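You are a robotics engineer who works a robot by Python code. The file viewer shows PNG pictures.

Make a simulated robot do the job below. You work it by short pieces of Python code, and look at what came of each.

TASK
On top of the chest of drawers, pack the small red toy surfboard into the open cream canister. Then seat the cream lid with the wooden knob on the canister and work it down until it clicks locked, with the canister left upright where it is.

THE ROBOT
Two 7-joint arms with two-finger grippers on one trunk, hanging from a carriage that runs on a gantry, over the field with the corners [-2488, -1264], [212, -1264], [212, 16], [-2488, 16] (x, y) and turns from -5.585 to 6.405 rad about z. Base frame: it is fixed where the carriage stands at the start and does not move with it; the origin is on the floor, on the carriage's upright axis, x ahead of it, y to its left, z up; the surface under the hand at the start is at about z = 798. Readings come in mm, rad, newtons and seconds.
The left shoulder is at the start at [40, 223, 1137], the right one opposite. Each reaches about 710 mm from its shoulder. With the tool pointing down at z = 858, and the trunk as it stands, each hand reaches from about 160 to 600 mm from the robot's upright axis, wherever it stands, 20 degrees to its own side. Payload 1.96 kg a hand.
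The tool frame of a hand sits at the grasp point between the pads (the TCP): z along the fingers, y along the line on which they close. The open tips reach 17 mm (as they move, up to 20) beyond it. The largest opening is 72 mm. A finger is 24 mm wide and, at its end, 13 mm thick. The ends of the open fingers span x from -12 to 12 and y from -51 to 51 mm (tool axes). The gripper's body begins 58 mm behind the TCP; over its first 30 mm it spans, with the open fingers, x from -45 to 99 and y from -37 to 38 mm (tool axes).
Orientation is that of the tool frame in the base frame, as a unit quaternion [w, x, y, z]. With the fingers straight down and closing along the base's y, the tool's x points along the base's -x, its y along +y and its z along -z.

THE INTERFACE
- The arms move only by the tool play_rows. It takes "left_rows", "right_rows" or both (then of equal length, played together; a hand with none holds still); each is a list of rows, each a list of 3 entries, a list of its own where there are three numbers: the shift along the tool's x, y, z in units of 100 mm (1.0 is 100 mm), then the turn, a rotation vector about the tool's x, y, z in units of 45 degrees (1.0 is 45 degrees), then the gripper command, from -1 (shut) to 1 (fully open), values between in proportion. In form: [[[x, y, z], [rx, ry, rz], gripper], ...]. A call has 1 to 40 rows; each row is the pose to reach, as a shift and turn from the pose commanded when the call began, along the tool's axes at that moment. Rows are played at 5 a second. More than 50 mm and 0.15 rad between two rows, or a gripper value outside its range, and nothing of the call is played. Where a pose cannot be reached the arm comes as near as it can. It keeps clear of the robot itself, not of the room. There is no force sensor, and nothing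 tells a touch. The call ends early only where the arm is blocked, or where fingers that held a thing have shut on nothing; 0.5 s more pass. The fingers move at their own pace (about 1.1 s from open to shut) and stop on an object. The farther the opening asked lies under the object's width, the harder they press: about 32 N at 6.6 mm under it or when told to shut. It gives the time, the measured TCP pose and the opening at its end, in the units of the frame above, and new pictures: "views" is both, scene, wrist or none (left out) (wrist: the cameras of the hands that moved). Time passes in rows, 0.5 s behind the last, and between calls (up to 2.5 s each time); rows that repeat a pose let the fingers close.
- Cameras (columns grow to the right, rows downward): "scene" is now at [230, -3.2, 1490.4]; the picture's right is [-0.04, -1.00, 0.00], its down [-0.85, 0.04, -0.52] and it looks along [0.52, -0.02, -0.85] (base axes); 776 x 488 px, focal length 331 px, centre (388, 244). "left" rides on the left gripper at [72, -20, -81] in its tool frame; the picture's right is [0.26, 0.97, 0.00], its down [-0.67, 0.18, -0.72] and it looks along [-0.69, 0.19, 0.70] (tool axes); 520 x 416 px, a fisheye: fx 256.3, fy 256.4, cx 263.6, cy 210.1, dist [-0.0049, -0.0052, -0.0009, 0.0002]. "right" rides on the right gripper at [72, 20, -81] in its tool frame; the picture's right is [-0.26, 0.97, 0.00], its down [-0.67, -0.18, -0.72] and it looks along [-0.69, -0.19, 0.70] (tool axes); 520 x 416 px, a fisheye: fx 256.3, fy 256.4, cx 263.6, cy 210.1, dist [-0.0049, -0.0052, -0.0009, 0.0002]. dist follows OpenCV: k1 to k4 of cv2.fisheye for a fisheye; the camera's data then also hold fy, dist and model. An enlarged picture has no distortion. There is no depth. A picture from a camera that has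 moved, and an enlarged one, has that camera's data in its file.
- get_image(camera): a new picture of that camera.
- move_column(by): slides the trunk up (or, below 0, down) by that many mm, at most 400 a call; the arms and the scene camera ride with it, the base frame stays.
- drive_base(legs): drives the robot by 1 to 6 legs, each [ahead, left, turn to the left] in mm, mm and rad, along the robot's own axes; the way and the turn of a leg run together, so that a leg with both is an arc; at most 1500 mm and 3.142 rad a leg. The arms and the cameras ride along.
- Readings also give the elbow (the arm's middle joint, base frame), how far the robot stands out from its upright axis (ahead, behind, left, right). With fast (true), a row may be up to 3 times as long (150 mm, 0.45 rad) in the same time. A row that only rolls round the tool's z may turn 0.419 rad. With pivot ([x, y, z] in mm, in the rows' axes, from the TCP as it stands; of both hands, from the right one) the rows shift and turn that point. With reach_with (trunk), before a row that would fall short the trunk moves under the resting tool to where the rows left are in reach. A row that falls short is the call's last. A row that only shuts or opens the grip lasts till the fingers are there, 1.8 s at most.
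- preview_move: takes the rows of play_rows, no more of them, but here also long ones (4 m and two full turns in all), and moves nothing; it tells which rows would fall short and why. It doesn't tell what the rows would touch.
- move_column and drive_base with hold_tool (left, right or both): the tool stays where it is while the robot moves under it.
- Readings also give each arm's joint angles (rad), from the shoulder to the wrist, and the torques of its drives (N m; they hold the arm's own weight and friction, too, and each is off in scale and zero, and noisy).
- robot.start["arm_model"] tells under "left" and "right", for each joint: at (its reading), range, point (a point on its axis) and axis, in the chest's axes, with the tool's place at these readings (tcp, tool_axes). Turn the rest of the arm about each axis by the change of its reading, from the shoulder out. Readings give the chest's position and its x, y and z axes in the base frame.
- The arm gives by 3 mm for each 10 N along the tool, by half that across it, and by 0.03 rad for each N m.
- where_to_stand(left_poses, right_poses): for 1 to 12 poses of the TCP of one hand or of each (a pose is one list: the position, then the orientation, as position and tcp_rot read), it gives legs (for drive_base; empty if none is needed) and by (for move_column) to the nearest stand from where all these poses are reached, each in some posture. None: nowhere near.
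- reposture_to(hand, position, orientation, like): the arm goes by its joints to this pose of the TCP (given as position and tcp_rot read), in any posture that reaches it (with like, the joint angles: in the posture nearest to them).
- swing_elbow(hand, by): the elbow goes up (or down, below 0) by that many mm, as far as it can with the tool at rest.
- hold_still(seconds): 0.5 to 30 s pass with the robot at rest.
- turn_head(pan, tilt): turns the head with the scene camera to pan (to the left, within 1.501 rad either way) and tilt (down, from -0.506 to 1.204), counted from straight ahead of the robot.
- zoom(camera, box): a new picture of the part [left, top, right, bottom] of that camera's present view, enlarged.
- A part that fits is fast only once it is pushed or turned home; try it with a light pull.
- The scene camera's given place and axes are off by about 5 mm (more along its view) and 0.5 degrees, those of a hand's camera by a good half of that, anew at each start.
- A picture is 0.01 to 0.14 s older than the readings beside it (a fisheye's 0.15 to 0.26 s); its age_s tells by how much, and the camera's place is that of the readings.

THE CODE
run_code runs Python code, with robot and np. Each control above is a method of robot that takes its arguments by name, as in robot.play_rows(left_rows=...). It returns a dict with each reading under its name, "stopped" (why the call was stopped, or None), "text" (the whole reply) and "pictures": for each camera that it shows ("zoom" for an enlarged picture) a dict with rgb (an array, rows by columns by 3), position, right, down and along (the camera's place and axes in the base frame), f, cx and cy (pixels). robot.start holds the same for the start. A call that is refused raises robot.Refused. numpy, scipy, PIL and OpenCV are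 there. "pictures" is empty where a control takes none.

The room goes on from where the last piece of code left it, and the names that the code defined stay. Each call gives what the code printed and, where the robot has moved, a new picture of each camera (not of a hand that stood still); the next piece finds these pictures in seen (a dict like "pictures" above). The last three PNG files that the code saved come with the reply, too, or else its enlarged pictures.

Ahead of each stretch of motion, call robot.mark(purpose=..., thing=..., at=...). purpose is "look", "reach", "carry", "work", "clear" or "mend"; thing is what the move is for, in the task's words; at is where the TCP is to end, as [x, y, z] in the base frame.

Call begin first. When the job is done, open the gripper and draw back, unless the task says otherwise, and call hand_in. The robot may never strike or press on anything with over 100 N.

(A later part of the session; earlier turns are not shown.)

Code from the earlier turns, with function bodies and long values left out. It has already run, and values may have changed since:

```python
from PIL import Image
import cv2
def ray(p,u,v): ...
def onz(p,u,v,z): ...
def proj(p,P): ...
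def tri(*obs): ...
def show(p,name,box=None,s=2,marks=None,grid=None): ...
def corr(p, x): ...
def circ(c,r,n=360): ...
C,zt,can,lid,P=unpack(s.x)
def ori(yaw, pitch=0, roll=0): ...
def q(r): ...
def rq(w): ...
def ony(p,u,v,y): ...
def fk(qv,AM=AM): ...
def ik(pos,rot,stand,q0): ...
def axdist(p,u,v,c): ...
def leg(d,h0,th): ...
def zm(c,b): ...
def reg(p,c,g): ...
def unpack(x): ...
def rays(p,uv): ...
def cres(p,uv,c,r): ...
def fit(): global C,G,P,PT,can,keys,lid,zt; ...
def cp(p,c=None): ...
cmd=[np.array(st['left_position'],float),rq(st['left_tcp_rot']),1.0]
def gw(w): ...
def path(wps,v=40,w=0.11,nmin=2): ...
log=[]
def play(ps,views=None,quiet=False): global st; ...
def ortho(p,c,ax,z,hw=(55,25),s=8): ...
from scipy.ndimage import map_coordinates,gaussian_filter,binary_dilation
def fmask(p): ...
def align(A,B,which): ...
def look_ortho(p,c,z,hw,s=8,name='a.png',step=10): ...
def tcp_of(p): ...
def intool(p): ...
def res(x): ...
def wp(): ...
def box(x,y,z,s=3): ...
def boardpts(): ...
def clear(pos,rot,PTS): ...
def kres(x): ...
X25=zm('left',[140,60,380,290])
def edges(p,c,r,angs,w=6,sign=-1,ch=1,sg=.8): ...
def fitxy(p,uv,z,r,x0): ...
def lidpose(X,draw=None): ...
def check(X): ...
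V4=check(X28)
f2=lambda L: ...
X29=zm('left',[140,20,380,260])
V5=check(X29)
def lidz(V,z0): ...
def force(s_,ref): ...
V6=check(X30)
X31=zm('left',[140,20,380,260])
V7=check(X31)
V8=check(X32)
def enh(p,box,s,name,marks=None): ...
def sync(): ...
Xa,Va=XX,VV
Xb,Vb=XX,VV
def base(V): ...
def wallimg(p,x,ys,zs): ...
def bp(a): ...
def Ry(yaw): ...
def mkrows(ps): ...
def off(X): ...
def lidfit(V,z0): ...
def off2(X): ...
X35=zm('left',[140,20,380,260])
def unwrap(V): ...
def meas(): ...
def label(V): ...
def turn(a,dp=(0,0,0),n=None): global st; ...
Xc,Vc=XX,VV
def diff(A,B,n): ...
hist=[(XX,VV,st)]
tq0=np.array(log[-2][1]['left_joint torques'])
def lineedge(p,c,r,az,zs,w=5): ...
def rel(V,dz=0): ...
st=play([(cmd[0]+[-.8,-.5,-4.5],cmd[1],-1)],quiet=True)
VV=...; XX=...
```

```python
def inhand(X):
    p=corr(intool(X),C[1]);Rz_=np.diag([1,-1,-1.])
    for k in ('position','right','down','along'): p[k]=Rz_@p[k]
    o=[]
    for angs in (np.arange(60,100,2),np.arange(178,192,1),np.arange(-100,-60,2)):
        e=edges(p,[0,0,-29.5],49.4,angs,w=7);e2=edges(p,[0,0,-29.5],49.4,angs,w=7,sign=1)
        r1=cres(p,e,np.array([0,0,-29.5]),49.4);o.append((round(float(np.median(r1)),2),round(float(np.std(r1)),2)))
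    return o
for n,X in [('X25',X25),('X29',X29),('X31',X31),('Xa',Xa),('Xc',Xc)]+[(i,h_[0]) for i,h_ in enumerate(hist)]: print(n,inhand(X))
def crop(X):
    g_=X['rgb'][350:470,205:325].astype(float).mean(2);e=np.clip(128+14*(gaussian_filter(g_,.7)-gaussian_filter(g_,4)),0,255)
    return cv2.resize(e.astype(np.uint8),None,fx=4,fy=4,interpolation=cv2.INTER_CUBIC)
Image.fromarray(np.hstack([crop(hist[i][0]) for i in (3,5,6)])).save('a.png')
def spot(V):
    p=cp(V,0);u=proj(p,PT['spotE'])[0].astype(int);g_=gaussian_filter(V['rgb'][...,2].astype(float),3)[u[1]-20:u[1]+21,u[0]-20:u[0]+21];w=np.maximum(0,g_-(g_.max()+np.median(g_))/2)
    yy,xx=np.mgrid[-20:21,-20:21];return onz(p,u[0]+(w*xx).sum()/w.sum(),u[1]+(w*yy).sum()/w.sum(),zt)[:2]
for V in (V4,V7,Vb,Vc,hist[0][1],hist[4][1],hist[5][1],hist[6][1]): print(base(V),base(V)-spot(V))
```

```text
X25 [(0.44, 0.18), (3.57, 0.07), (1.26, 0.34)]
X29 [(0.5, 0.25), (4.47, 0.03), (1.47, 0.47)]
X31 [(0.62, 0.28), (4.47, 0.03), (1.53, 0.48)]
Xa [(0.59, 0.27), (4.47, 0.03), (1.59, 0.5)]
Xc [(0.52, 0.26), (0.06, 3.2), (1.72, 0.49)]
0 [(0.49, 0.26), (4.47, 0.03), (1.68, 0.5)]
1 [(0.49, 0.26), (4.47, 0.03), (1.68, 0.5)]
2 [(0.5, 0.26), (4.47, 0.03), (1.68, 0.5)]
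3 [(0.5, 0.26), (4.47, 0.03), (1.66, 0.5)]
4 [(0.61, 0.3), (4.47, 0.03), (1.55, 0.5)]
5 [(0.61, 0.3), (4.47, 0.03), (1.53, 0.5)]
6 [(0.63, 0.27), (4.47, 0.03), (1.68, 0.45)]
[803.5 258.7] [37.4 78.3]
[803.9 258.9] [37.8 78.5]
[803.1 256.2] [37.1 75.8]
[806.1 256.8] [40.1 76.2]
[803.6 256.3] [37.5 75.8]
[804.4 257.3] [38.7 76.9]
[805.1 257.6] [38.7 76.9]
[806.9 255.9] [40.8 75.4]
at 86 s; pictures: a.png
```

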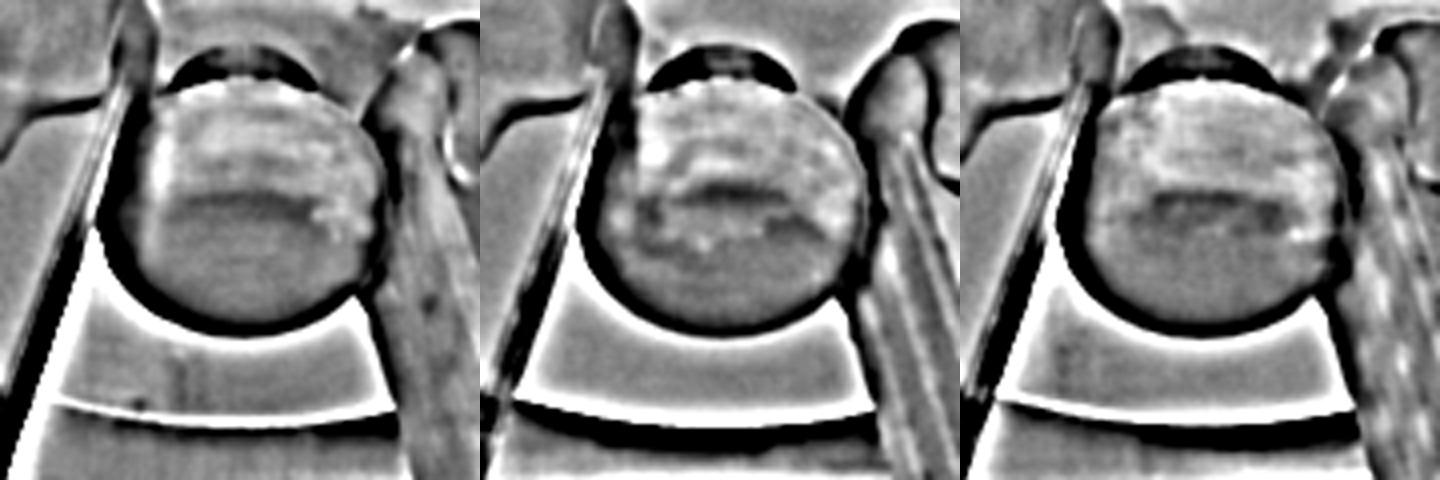

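```python
robot.mark(purpose='work',thing='cream lid with the wooden knob',at=[804,256,928])
def m2():
    V=zm('scene',[160,200,260,285]);r_=rel(V);b=base(V)-spot(V)
    print('cmd',cmd[0],'tcp',st['left_position'],'fkz',fk(st['left_joint angles'])[0][2].round(1),'F',force(st,tq0),'lat',round(r_[2]-r_[1],2),'far',r_[4],'base',b.round(2).tolist(),'label',label(V))
    return V,r_,b
st=play([(np.array([802.5,256,920]),cmd[1],-1),(np.array([804.3,256.3,924]),cmd[1],-1)],quiet=True);sync();V,r0,b0=m2()
slow=[V]
for z in np.arange(925,930.1,.6):
    st=play([(np.r_[cmd[0][:2],z],cmd[1],-1)],quiet=True);sync();V,r_,b=m2();slow.append(V)
    if abs(r_[4]-r0[4])>.6 or np.linalg.norm(b-b0)>1.5: break
```

```text
cmd [804.3 256.3 924. ] tcp [805.9, 252.8, 926.3] fkz -212.8 F [-2.5  0.8  8.6] lat -0.08 far -0.2 base [40.84, 75.35] label 168.5
cmd [804.3 256.3 925. ] tcp [805.8, 252.8, 926.3] fkz -213.1 F [-1.1  1.3  4.5] lat -0.08 far -0.2 base [40.79, 75.43] label 168.5
cmd [804.3 256.3 925.6] tcp [804.2, 254.7, 925.4] fkz -212.6 F [-1.4  0.1  3. ] lat -0.08 far -0.17 base [39.54, 75.43] label 168.5
cmd [804.3 256.3 926.2] tcp [804.2, 254.7, 925.4] fkz -213.4 F [-1.6 -0.4  3.2] lat -0.09 far -0.2 base [39.58, 75.42] label 168.75
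cmd [804.3 256.3 926.8] tcp [802.8, 255.7, 925.8] fkz -212.8 F [-2.2 -0.9  1.4] lat 0.31 far -0.87 base [39.18, 75.47] label 168.75
at 88 s; pictures: scene, 293_zoom.png, 295_zoom.png, 297_zoom.png
```

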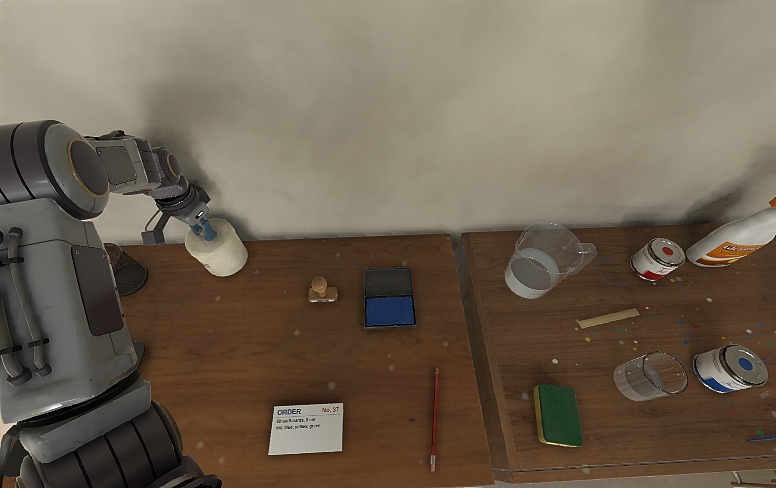

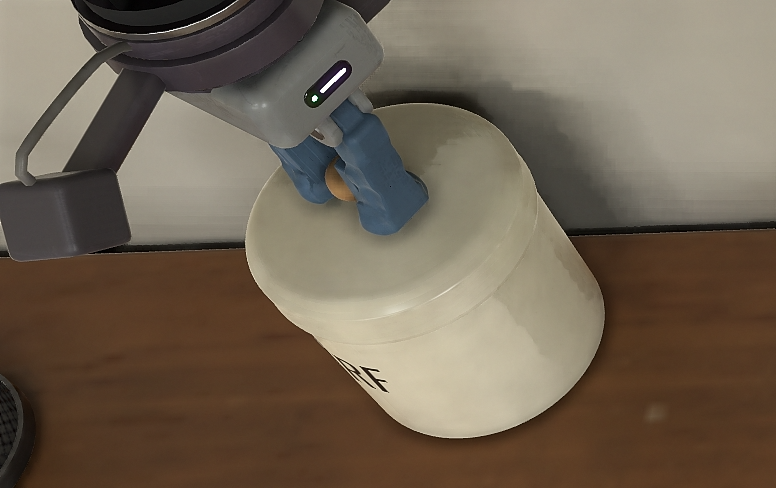

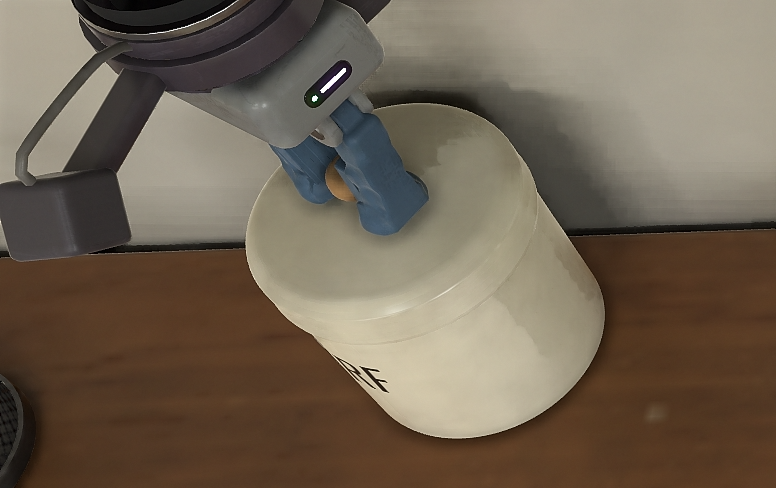

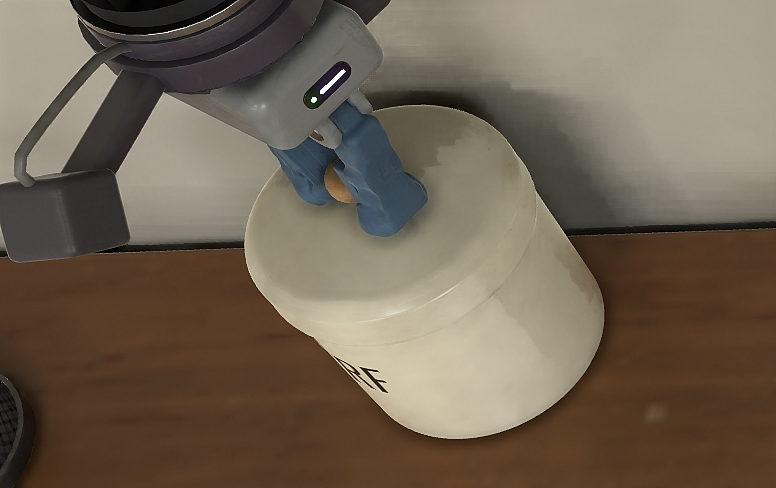

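```python
robot.mark(purpose='work',thing='cream lid with the wooden knob',at=[804,256,924])
st=play([(np.r_[cmd[0][:2],z],cmd[1],-1) for z in (923.5,921)],quiet=True);sync();V,r_,b=m2()
```

```text
cmd [804.3 256.3 921. ] tcp [804.3, 253.4, 925.7] fkz -214.1 F [-3.3 -2.3 10.4] lat 0.09 far -0.91 base [39.16, 75.49] label 168.75
at 89 s; pictures: scene, 300_zoom.png
```

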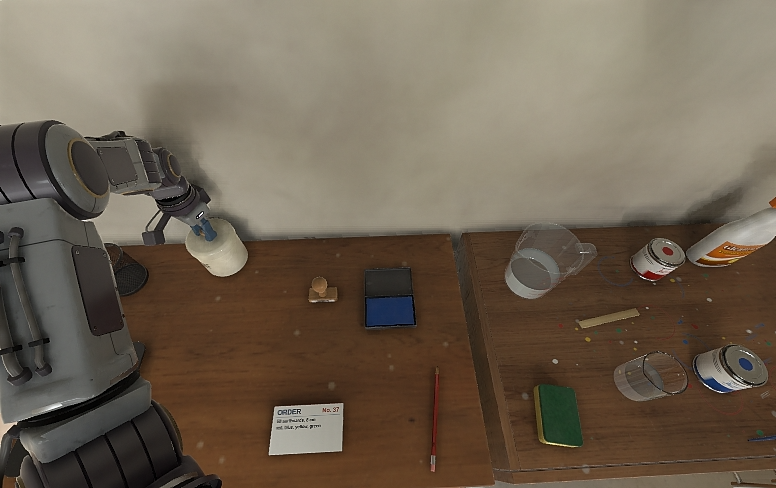

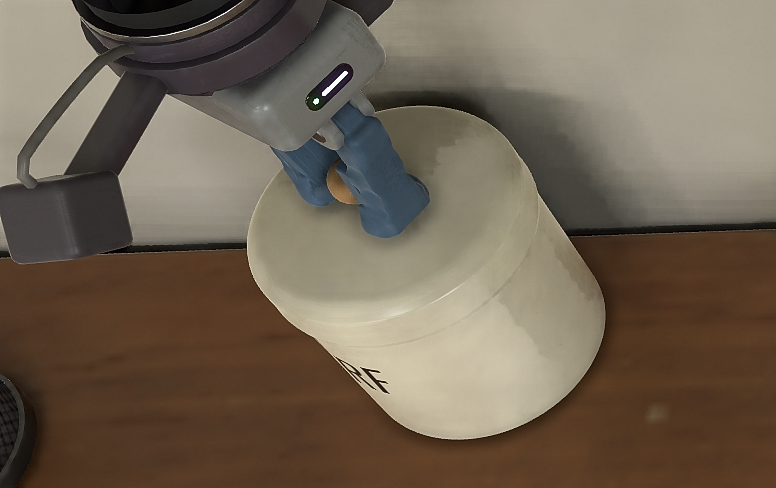

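```python
def polarW(X):
    p=corr(intool(X),C[1]);A,Rr=np.meshgrid(np.radians(np.arange(-110,110,.25)),np.arange(18,50,.2))
    uv=proj(p,np.c_[(Rr*np.cos(A)).ravel(),(Rr*np.sin(A)).ravel(),(21.5+6*(Rr/48)**2).ravel()])
    im=X['rgb'].astype(float);g_=np.log(im.mean(2))
    o=map_coordinates(g_,[uv[:,1],uv[:,0]],order=1).reshape(A.shape);return gaussian_filter(o,1.5)-gaussian_filter(o,9)
Image.fromarray(np.clip(128+6000*np.vstack([polarW(X) for X in (X25,Xa,Xc,hist[3][0],hist[4][0],hist[5][0],hist[6][0])]),0,255).astype(np.uint8)).save('a.png')
Xn=zm('left',[140,20,380,260]);print(off2(Xn),tcp_of(Xn)[0])
```

```text
[0.3 0. ] [803.7 256.5 925.3]
at 89 s; pictures: a.png
```

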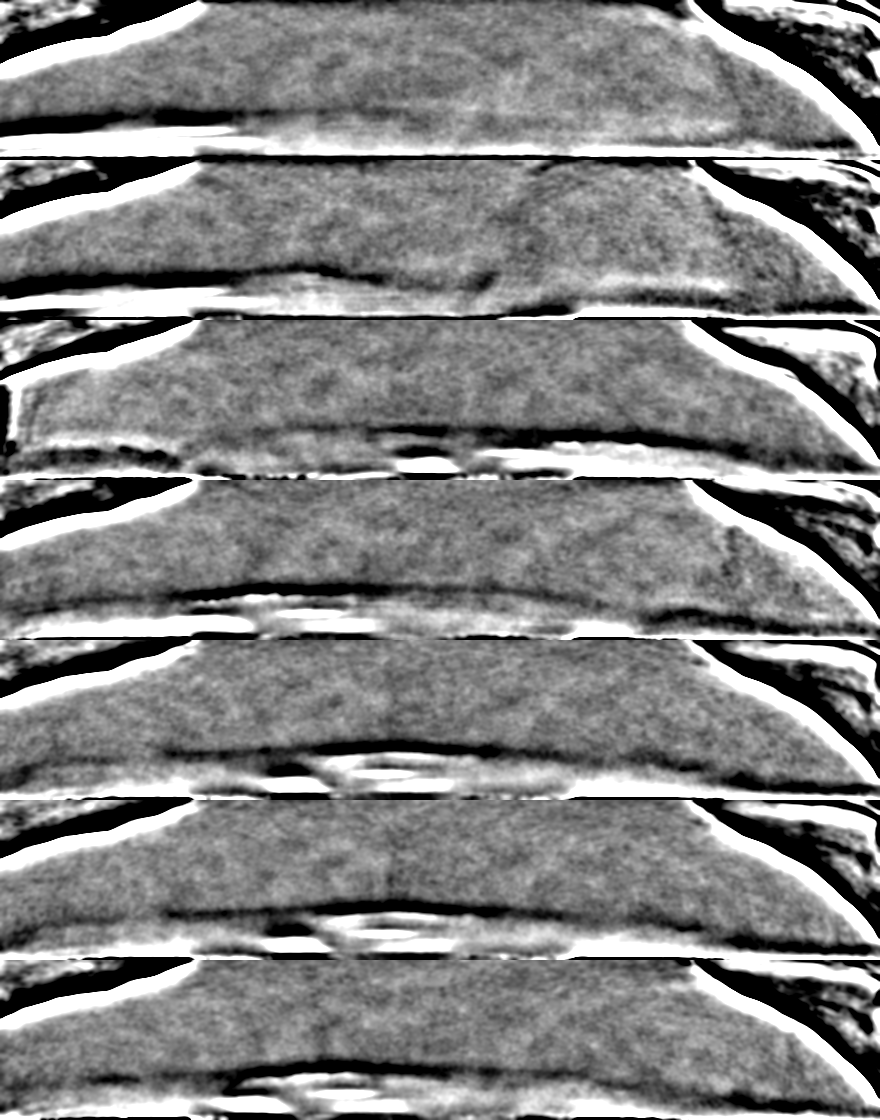

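```python
def slip(XA,XB):
    a=np.clip(polarW(XA)[25:90,230:650],-.006,.006);B=np.clip(polarW(XB)[25:90],-.006,.006)
    ks=np.arange(-80,81);sc=[np.corrcoef(a.ravel(),B[:,230+k:650+k].ravel())[0,1] for k in ks]
    return ks[np.argmax(sc)]*.25,round(max(sc),2)
for n,X in [('X25',X25),('Xa',Xa),('Xb',Xb),('X35',X35)]+[(i,h_[0]) for i,h_ in enumerate(hist)]+[('now',Xn)]: print(n,slip(Xc,X))
```

```text
X25 (np.float64(1.0), np.float64(0.51))
Xa (np.float64(0.75), np.float64(0.37))
code89:4: RuntimeWarning: divide by zero encountered in log
  im=X['rgb'].astype(float);g_=np.log(im.mean(2))
Xb (np.float64(1.0), np.float64(0.4))
X35 (np.float64(1.0), np.float64(0.32))
0 (np.float64(0.75), np.float64(0.51))
1 (np.float64(0.75), np.float64(0.51))
2 (np.float64(0.75), np.float64(0.5))
3 (np.float64(0.75), np.float64(0.52))
4 (np.float64(1.5), np.float64(0.54))
5 (np.float64(1.5), np.float64(0.54))
6 (np.float64(1.25), np.float64(0.5))
now (np.float64(1.0), np.float64(0.52))
at 89 s; pictures: none, as the robot has not moved
```

```python
for z in (918.5,915.5):
    st=play([(np.r_[cmd[0][:2]+[-.5,-.2],z],cmd[1],-1)],quiet=True);sync();V,r_,b=m2()
    if st['stopped'] or r_[4]>-.4: break
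```

```text
cmd [803.8 256.1 918.5] tcp [804.4, 253.4, 925.7] fkz -214.5 F [-5.1 -5.  20.3] lat 0.11 far -0.86 base [39.16, 75.47] label 168.75
cmd [803.3 255.9 915.5] tcp [804.4, 253.4, 925.7] fkz -214.7 F [-4.9 -6.4 27.4] lat 0.11 far -0.81 base [39.2, 75.49] label 168.75
at 90 s; pictures: scene, 304_zoom.png, 306_zoom.png
```

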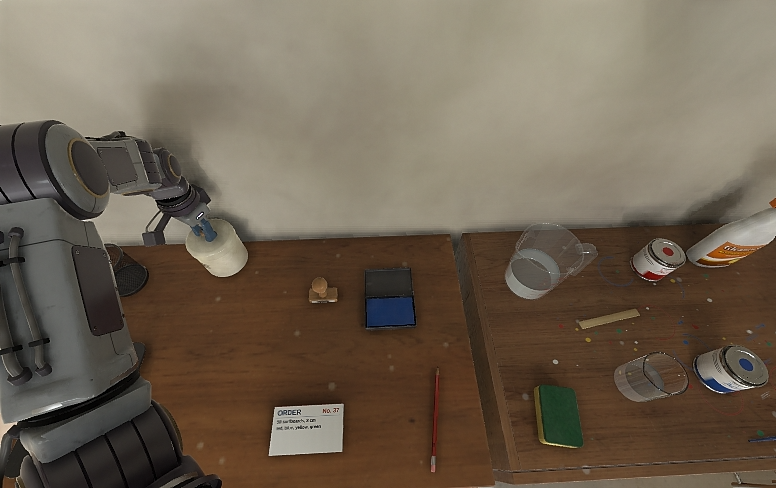

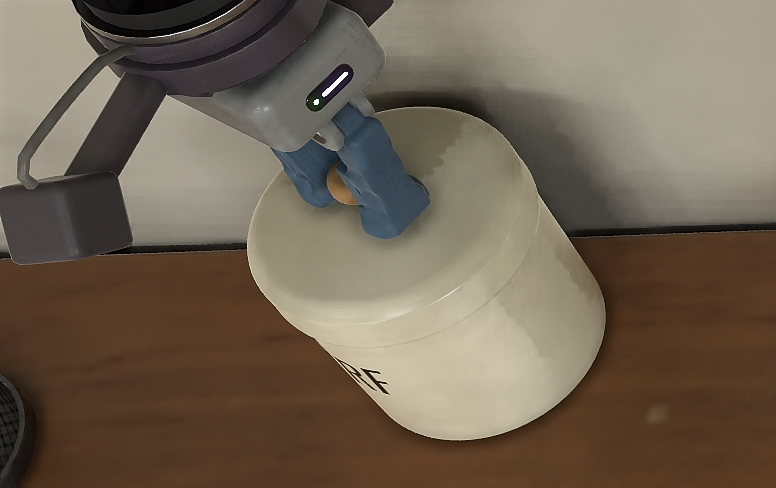

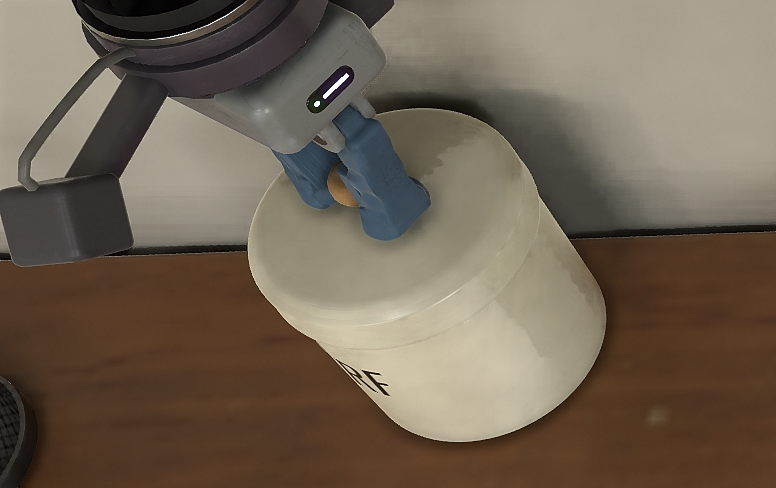

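```python
def label(V):
    u=unwrap(V)[:,:580];b_=gaussian_filter(u,25);i=np.nonzero((u<0.55*b_).sum(0)>2)[0];return 135+.25*i.max() if len(i) else None
def m3():
    X=zm('left',[140,20,380,260]);V=zm('scene',[160,200,260,285]);T,Tr=tcp_of(X);r_=rel(V);yw=(off(X)[2]+180)%360-180;lb=label(V)
    print('cmd',cmd[0],'tcp',T,'yaw',round(yw,1),'label',lb,'rel',None if lb is None else round(yw-lb,1),'lat',round(r_[2]-r_[1],2),'far',r_[4],'off',off2(X),'base',base(V)-spot(V),'j7',st['left_joint torques'][6],'j',np.round(st['left_joint angles'],2).tolist())
    hist.append((X,V,st));return X,V
robot.mark(purpose='work',thing='cream lid with the wooden knob',at=[803,254,925])
st=play([(np.array([803,256,922]),cmd[1],-1)],quiet=True)
turn(-88,(0,-1.8,0));XX,VV=m3()
```

```text
cmd [803.  254.2 922. ] tcp [803.8 252.7 925.3] yaw 57.4 label 227.5 rel -170.1 lat -0.06 far -0.16 off [-0.  0.] base [39.3 75.7] j7 0.28 j [2.76, 0.89, -0.68, 1.47, 0.44, -0.72, 0.46]
at 93 s; pictures: scene, left, 310_zoom.png, 311_zoom.png
```

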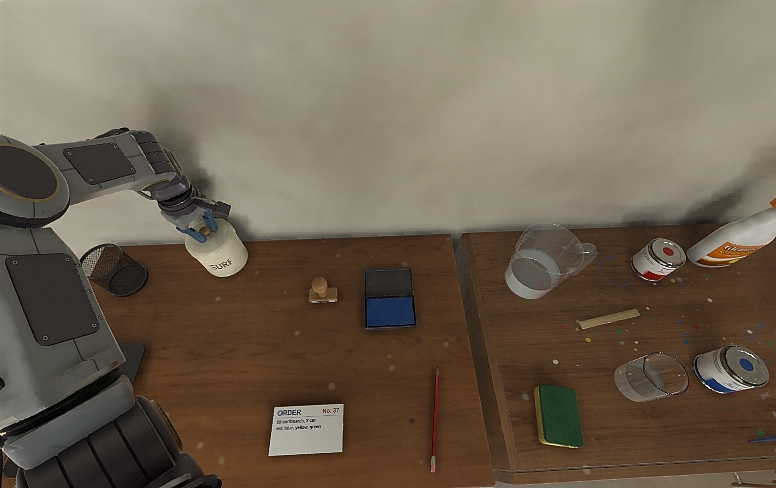

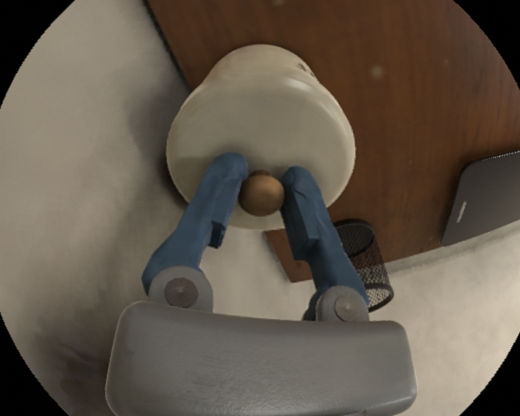

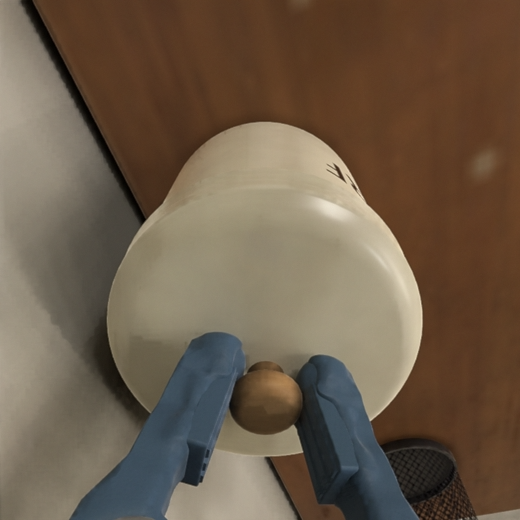

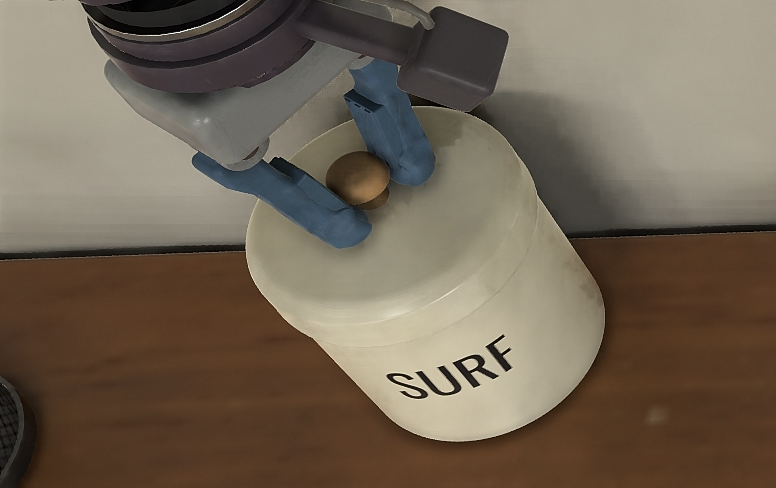

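```python
for i in range(4):
    turn(16,(-.4 if i<2 else 0,.35,.6 if i==0 else 0),n=3);XX,VV=m3()
    if st['stopped'] or (label(VV) or 0)<172: break
```

```text
cmd [802.6 254.5 922.6] tcp [803.8 252.  926.3] yaw 42.8 label 215.0 rel -172.2 lat -0.04 far 0.16 off [0.2 0.1] base [38.7 74.6] j7 -0.13 j [2.73, 0.86, -0.72, 1.48, 0.36, -0.73, 0.26]
cmd [802.2 254.9 922.6] tcp [802.2 253.7 925.1] yaw 26.6 label 201.75 rel -175.1 lat -0.02 far -0.17 off [-0.  0.] base [38.7 75.7] j7 -0.13 j [2.7, 0.83, -0.76, 1.49, 0.26, -0.74, 0.03]
cmd [802.2 255.2 922.6] tcp [803.3 255.7 925.2] yaw 10.3 label 188.0 rel -177.7 lat -0.02 far -0.18 off [0.1 0. ] base [38.8 75.6] j7 -0.12 j [2.66, 0.8, -0.8, 1.5, 0.16, -0.74, -0.19]
cmd [802.2 255.6 922.6] tcp [802.3 256.  924.3] yaw -5.6 label 174.75 rel -180.4 lat -0.04 far -0.15 off [-0.1  0.1] base [38.7 76.1] j7 -0.14 j [2.63, 0.77, -0.84, 1.49, 0.06, -0.75, -0.41]
at 98 s; pictures: scene, left, 321_zoom.png, 323_zoom.png, 324_zoom.png
```

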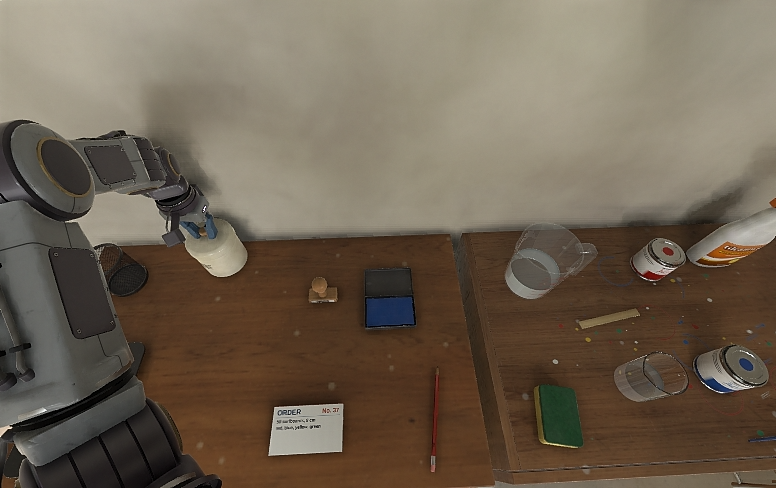

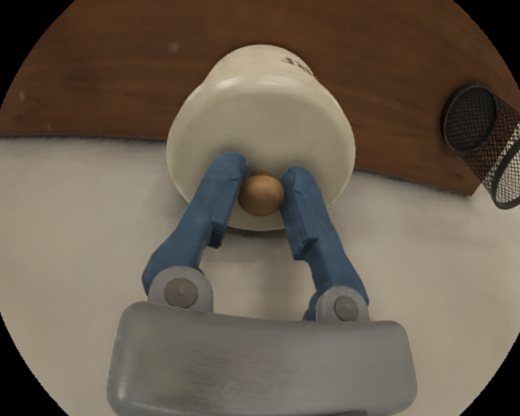

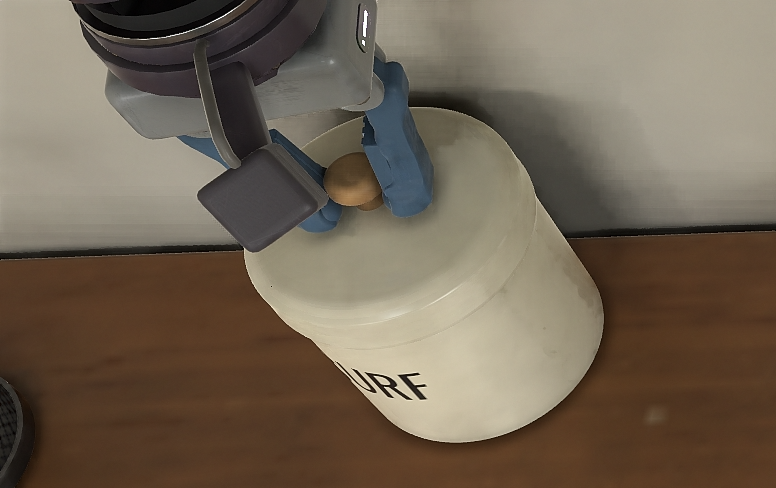

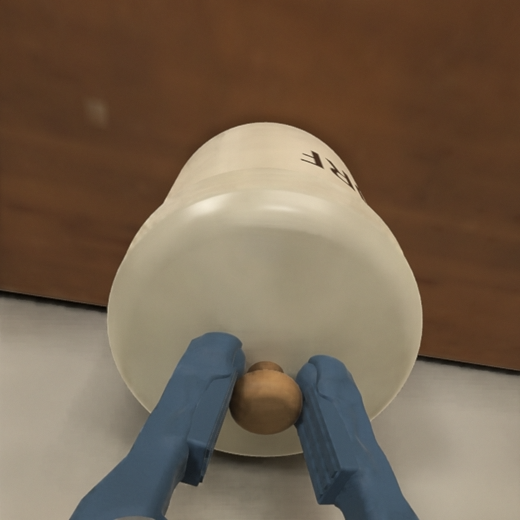

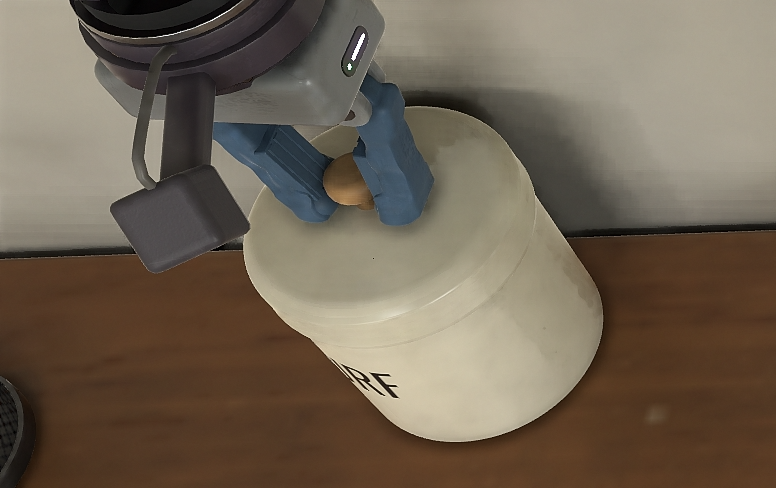

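```python
for c,s_ in log:
    if s_['t']>52: 
        Rch=np.array(s_['chest axes']).T;f_=fk(s_['left_joint angles'])[0]
        print(s_['t'],'cmd',c[0],'fk',Rch@f_+s_['chest position'],'fkz',f_[2].round(1),'chz',s_['chest position'][2],'tcpz',s_['left_position'][2],'j7',s_['left_joint angles'][6],s_['left_joint torques'][4:])
```

```text
52.4 cmd [803.2 260.5 923. ] fk [805.1 259.8 926.6] fkz -212.1 chz 1138.4 tcpz 926.0 j7 -1.621 [0.5, 1.18, 0.09]
53.7 cmd [803.2 260.2 913. ] fk [805.3 257.6 926.9] fkz -211.0 chz 1137.7 tcpz 925.9 j7 -1.62 [-0.19, 0.14, 0.05]
54.7 cmd [804.2 259.9 933.9] fk [803.6 257.4 933. ] fkz -204.3 chz 1137.3 tcpz 932.9 j7 -1.618 [0.09, -0.06, 0.07]
56.5 cmd [804.4 260.6 947. ] fk [803.2 258.6 945.5] fkz -191.8 chz 1137.3 tcpz 946.4 j7 -1.614 [0.16, 0.11, 0.06]
57.7 cmd [805.4 260.  930. ] fk [804.8 258.2 929. ] fkz -208.2 chz 1137.3 tcpz 929.4 j7 -1.613 [0.1, 0.35, 0.08]
58.4 cmd [805.4 260.  924. ] fk [805.1 257.6 925.6] fkz -211.8 chz 1137.4 tcpz 925.9 j7 -1.613 [0.08, 0.76, 0.07]
59.1 cmd [805.4 260.  918.5] fk [804.7 257.9 925.5] fkz -212.4 chz 1137.6 tcpz 925.9 j7 -1.613 [0.31, 1.53, 0.04]
59.5 cmd [805.4 260.  916. ] fk [804.2 257.9 926.3] fkz -212.0 chz 1137.9 tcpz 925.9 j7 -1.613 [0.44, 1.86, 0.09]
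59.9 cmd [805.4 260.  914. ] fk [804.1 257.8 926.2] fkz -212.1 chz 1137.9 tcpz 925.9 j7 -1.613 [0.76, 2.29, 0.04]
60.6 cmd [805.1 259.3 911.5] fk [806.1 257.1 925.2] fkz -210.9 chz 1136.0 tcpz 925.9 j7 -1.613 [-0.22, -0.03, 0.08]
61.7 cmd [803.3 256.6 904.9] fk [805.5 257.2 926.4] fkz -211.7 chz 1137.9 tcpz 925.8 j7 -1.611 [-0.18, -0.22, 0.1]
62.7 cmd [803.9 257.9 926.4] fk [804.6 256.3 926.5] fkz -211.9 chz 1138.4 tcpz 925.1 j7 -1.775 [0.08, 0.0, 0.04]
63.3 cmd [804.3 258.7 928.4] fk [805.1 256.6 928.6] fkz -209.8 chz 1138.4 tcpz 928.0 j7 -1.777 [0.2, -0.08, 0.05]
64.0 cmd [804.3 258.7 930.9] fk [805.3 257.4 930.6] fkz -207.8 chz 1138.4 tcpz 929.8 j7 -1.773 [0.05, 0.1, 0.04]
67.1 cmd [804.3 258.7 950. ] fk [805.  258.1 950.1] fkz -188.3 chz 1138.4 tcpz 950.1 j7 0.908 [0.08, 0.1, 0.11]
68.1 cmd [803.5 253.8 944.5] fk [803.8 252.2 944.3] fkz -194.1 chz 1138.4 tcpz 944.8 j7 0.927 [0.11, 0.03, 0.11]
69.5 cmd [804.2 253.6 922.5] fk [804.4 252.3 926.1] fkz -212.0 chz 1137.9 tcpz 926.1 j7 0.932 [-0.25, 0.75, 0.08]
70.7 cmd [804.2 253.6 922.5] fk [806.  251.8 925.4] fkz -212.7 chz 1137.7 tcpz 924.3 j7 0.663 [0.15, 0.13, -0.05]
72.0 cmd [803.4 254.4 921.5] fk [804.6 252.1 926. ] fkz -212.3 chz 1137.8 tcpz 925.8 j7 0.253 [0.04, 0.35, -0.19]
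72.9 cmd [803.4 254.4 930. ] fk [803.8 252.7 929.5] fkz -208.8 chz 1138.3 tcpz 928.0 j7 0.243 [0.22, -0.07, 0.1]
74.9 cmd [803.9 254.4 921. ] fk [806.1 253.5 925.9] fkz -212.8 chz 1138.1 tcpz 925.6 j7 0.846 [0.04, 0.19, 0.34]
75.8 cmd [803.1 254.4 925.6] fk [805.  253.6 925.8] fkz -213.0 chz 1138.2 tcpz 925.5 j7 0.833 [0.26, -0.7, 0.09]
77.1 cmd [802.5 255.2 925.6] fk [803.3 254.2 925.1] fkz -213.4 chz 1138.3 tcpz 924.7 j7 0.412 [0.38, 0.08, -0.02]
78.5 cmd [802.5 256.  925.6] fk [803.8 254.3 925.5] fkz -213.1 chz 1138.3 tcpz 925.6 j7 -0.033 [0.38, -0.06, -0.03]
80.6 cmd [802.2 257.6 925.6] fk [802.5 256.9 925. ] fkz -213.2 chz 1138.1 tcpz 925.1 j7 -0.92 [0.17, -0.15, 0.04]
81.1 cmd [802.2 257.6 922.5] fk [802.8 257.1 925.1] fkz -213.6 chz 1138.4 tcpz 925.0 j7 -0.92 [0.21, 0.59, 0.07]
81.6 cmd [802.2 257.3 921. ] fk [802.6 257.  924.9] fkz -213.5 chz 1138.2 tcpz 925.0 j7 -0.918 [0.23, 0.86, 0.07]
82.1 cmd [802.2 257.  919.5] fk [802.7 255.6 924.3] fkz -214.0 chz 1138.0 tcpz 925.1 j7 -0.918 [0.25, 1.11, 0.08]
82.5 cmd [802.2 256.7 917.5] fk [803.2 255.3 924.7] fkz -213.6 chz 1137.9 tcpz 925.0 j7 -0.918 [0.06, 1.21, 0.12]
84.0 cmd [802.2 256.4 920. ] fk [804.8 255.1 925.7] fkz -212.7 chz 1137.8 tcpz 926.4 j7 -0.475 [-0.02, 0.39, 0.22]
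84.5 cmd [801.4 255.9 915.5] fk [802.3 255.7 925.4] fkz -214.2 chz 1138.6 tcpz 926.4 j7 -0.469 [-0.39, 0.79, 0.14]
85.8 cmd [801.4 255.9 915.5] fk [806.  254.5 926.3] fkz -214.2 chz 1139.3 tcpz 926.3 j7 -0.724 [-0.05, 0.28, -0.28]
86.6 cmd [804.3 256.3 924. ] fk [806.5 253.8 926.3] fkz -212.8 chz 1138.7 tcpz 926.3 j7 -0.738 [-0.02, -0.6, 0.04]
86.9 cmd [804.3 256.3 925. ] fk [806.8 254.  926.4] fkz -213.1 chz 1139.0 tcpz 926.3 j7 -0.738 [0.1, -0.66, 0.0]
87.4 cmd [804.3 256.3 925.6] fk [805.8 253.4 926.7] fkz -212.6 chz 1139.1 tcpz 925.4 j7 -0.74 [0.26, -0.28, 0.04]
87.7 cmd [804.3 256.3 926.2] fk [805.1 253.9 925.8] fkz -213.4 chz 1139.1 tcpz 925.4 j7 -0.74 [0.27, -0.23, 0.06]
88.2 cmd [804.3 256.3 926.8] fk [802.9 254.8 925.9] fkz -212.8 chz 1138.8 tcpz 925.8 j7 -0.74 [0.27, -0.18, 0.09]
89.0 cmd [804.3 256.3 921. ] fk [803.2 254.9 925.3] fkz -214.1 chz 1139.1 tcpz 925.7 j7 -0.74 [0.28, 0.18, 0.11]
89.4 cmd [803.8 256.1 918.5] fk [803.6 254.1 925.4] fkz -214.5 chz 1139.5 tcpz 925.7 j7 -0.74 [0.21, 0.86, 0.07]
89.8 cmd [803.3 255.9 915.5] fk [803.4 253.8 925.5] fkz -214.7 chz 1139.5 tcpz 925.7 j7 -0.74 [0.24, 1.08, 0.02]
90.4 cmd [803. 256. 922.] fk [803.4 255.1 924.6] fkz -213.8 chz 1137.9 tcpz 925.7 j7 -0.74 [-0.03, -0.14, 0.08]
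93.2 cmd [803.  254.2 922. ] fk [804.5 252.1 925.2] fkz -213.3 chz 1137.8 tcpz 926.4 j7 0.461 [0.47, -0.07, 0.28]
94.2 cmd [802.6 254.5 922.6] fk [803.1 251.9 925.2] fkz -213.2 chz 1137.8 tcpz 925.6 j7 0.258 [0.36, 0.08, -0.13]
95.4 cmd [802.2 254.9 922.6] fk [803.2 253.3 925.2] fkz -213.1 chz 1137.8 tcpz 925.4 j7 0.031 [0.08, 0.12, -0.13]
96.4 cmd [802.2 255.2 922.6] fk [803.3 253.4 925.4] fkz -212.9 chz 1137.8 tcpz 925.4 j7 -0.194 [0.14, 0.02, -0.12]
97.5 cmd [802.2 255.6 922.6] fk [803.6 254.6 925.6] fkz -212.7 chz 1137.8 tcpz 925.4 j7 -0.414 [-0.04, 0.22, -0.14]
at 98 s; pictures: none, as the robot has not moved
```

```python
robot.mark(purpose='work',thing='cream lid with the wooden knob',at=[803,256,924])
st=play([(np.array([801.4,255.2,919]),cmd[1],-1),(np.array([800.4,254.8,916]),cmd[1],-1)],quiet=True);sync()
if not st['stopped']:
    turn(24,(0,.5,0),n=24);XX,VV=m3()
```

```text
cmd [800.4 255.3 916. ] tcp [804.  256.9 925.4] yaw -29.0 label 173.5 rel -202.5 lat -0.05 far -0.21 off [ 0.1 -0. ] base [38.9 75.9] j7 -0.24 j [2.57, 0.73, -0.89, 1.5, -0.09, -0.74, -0.74]
at 103 s; pictures: scene, left, 328_zoom.png, 329_zoom.png
```

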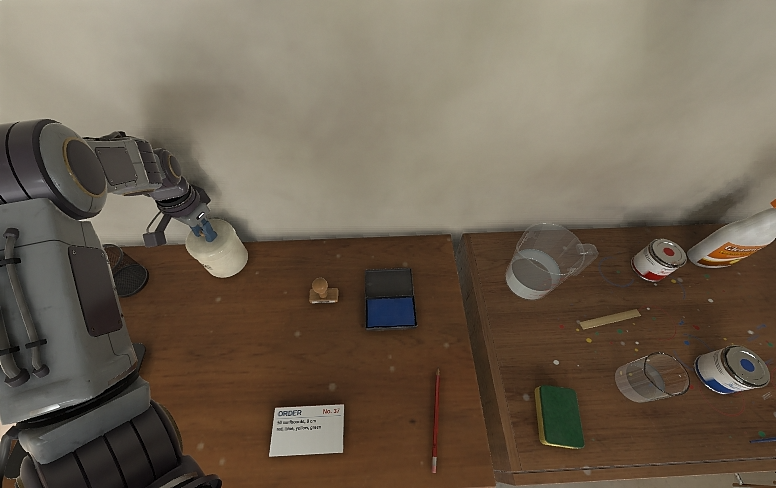

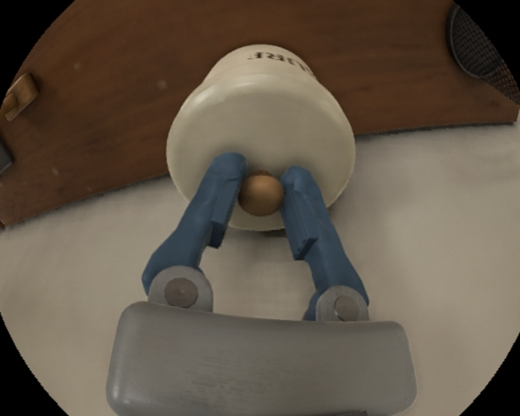

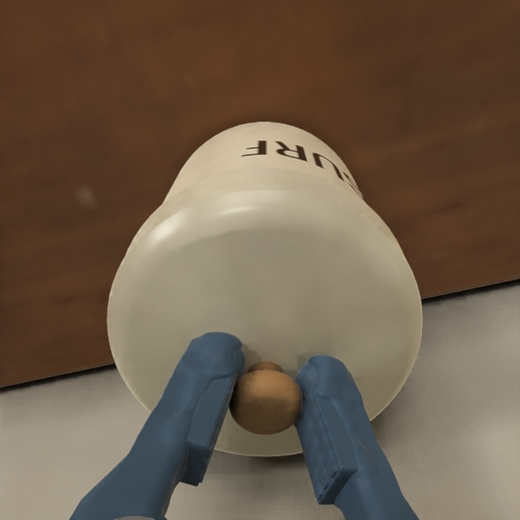

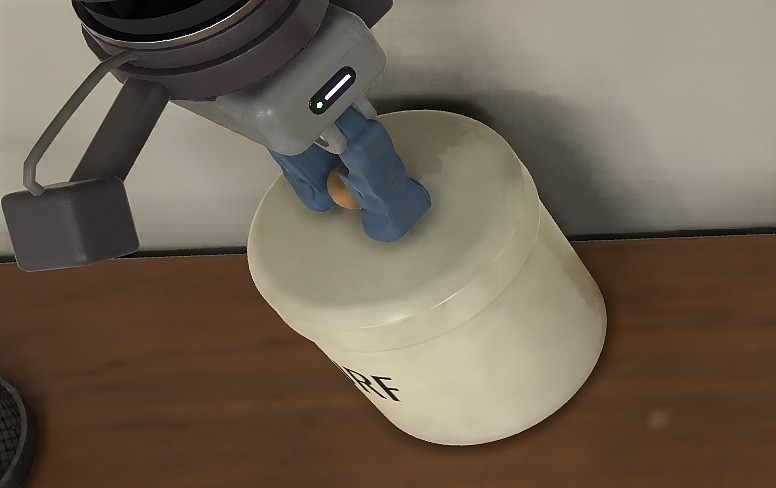

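```python
for i in range(2):
    turn(38,(0,.9,0),n=40);XX,VV=m3()
    if st['stopped'] or (label(VV) or 0)<163: break
print(slip(Xc,XX))
```

```text
cmd [800.4 256.2 916. ] tcp [804.8 256.1 924.6] yaw -67.3 label 170.5 rel -237.8 lat -0.07 far -0.22 off [0.1 0.1] base [38.6 75.3] j7 -0.24 j [2.46, 0.68, -0.98, 1.49, -0.33, -0.73, -1.27]
cmd [800.4 257.1 916. ] tcp [804.2 255.4 925.2] yaw -105.3 label 166.5 rel -271.8 lat -0.04 far -0.17 off [-0.1 -0.1] base [37.1 74.6] j7 -0.2 j [2.35, 0.64, -1.06, 1.46, -0.56, -0.69, -1.79]
(np.float64(1.75), np.float64(0.42))
at 120 s; pictures: scene, left, 333_zoom.png, 335_zoom.png, 336_zoom.png
```

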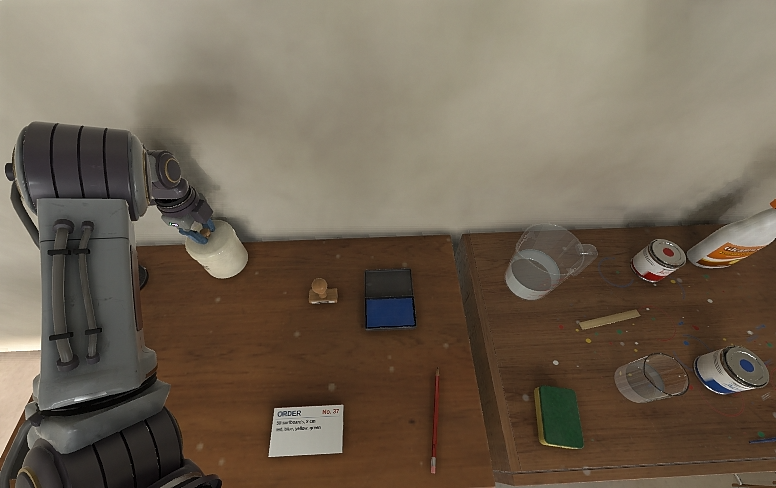

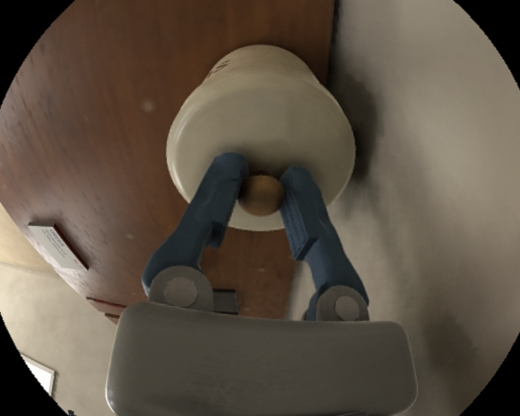

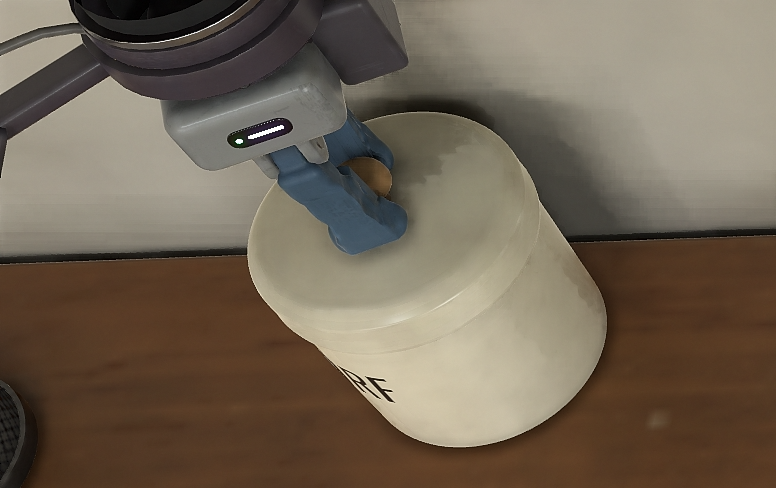

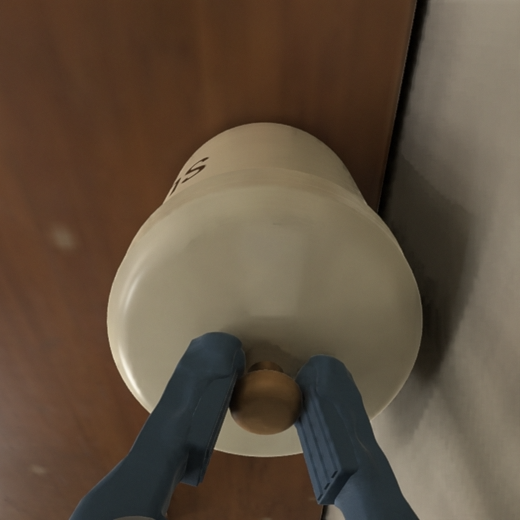

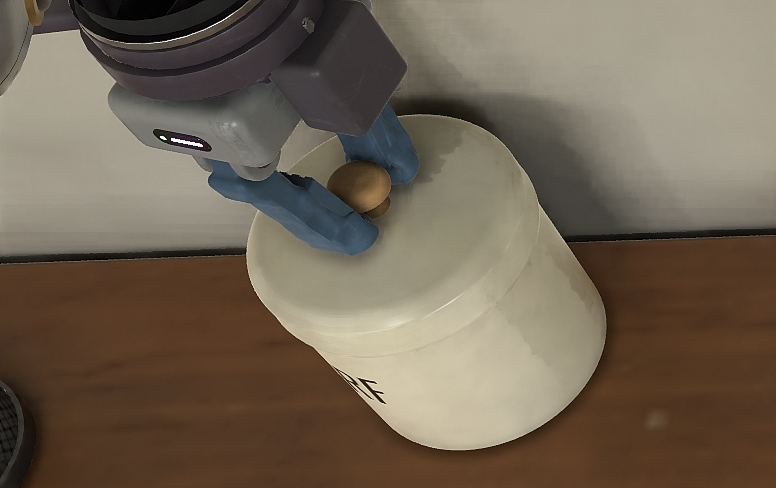

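```python
robot.mark(purpose='work',thing='cream lid with the wooden knob',at=[802,256,922])
go=gw(30)
st=play([(np.array([802.5,257,921]),cmd[1],-1),(np.array([803,257,923]),cmd[1],-1),(np.array([803,257,923]),cmd[1],go)]);sync();XX,VV=m3()
for z,xy in ((918,(802.3,256.2)),(913.5,(801.6,255.2))):
    if st['stopped']: break
    st=play([(np.r_[xy,z],cmd[1],go)]);sync();XX,VV=m3()
```

```text
t 121.2 pos [806.9, 254.5, 927.4] err [ 3.9 -2.5  4.4] rot err [-0.5, 0.09, 0.05] w 29.3 tq [3.4, -4.17, -2.72, 0.23, 0.64, -0.58, 0.04] chest [206.6, 6.1, 1137.8]
cmd [803. 257. 923.] tcp [804.8 255.  926.5] yaw -106.1 label 166.25 rel -272.4 lat -0.04 far -0.18 off [-2.4  0. ] base [37.1 74.7] j7 0.04 j [2.35, 0.65, -1.06, 1.44, -0.57, -0.7, -1.8]
t 121.8 pos [807.1, 254.5, 927.0] err [ 4.8 -1.7  9. ] rot err [-0.41, 0.16, -0.11] w 29.3 tq [0.81, -0.92, -0.99, 1.29, 0.56, -0.28, 0.01] chest [207.1, 6.4, 1138.1]
cmd [802.3 256.2 918. ] tcp [806.3 254.9 925.3] yaw -106.2 label 166.5 rel -272.7 lat -0.03 far -0.18 off [-3.  0.] base [37.1 74.8] j7 0.01 j [2.35, 0.65, -1.06, 1.44, -0.57, -0.7, -1.8]
t 122.4 pos [807.1, 254.4, 926.9] err [ 5.5 -0.8 13.4] rot err [-0.34, 0.06, -0.11] w 29.3 tq [-0.85, 0.54, 0.82, 3.29, 0.45, 0.16, 0.1] chest [209.0, 6.1, 1137.7]
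cmd [801.6 255.2 913.5] tcp [806.4 255.  925.2] yaw -106.3 label 166.5 rel -272.8 lat -0.06 far -0.12 off [-2.7  0. ] base [37.1 74.8] j7 0.1 j [2.35, 0.64, -1.06, 1.45, -0.57, -0.7, -1.8]
at 122 s; pictures: scene, left, 343_zoom.png, 345_zoom.png, 346_zoom.png
```

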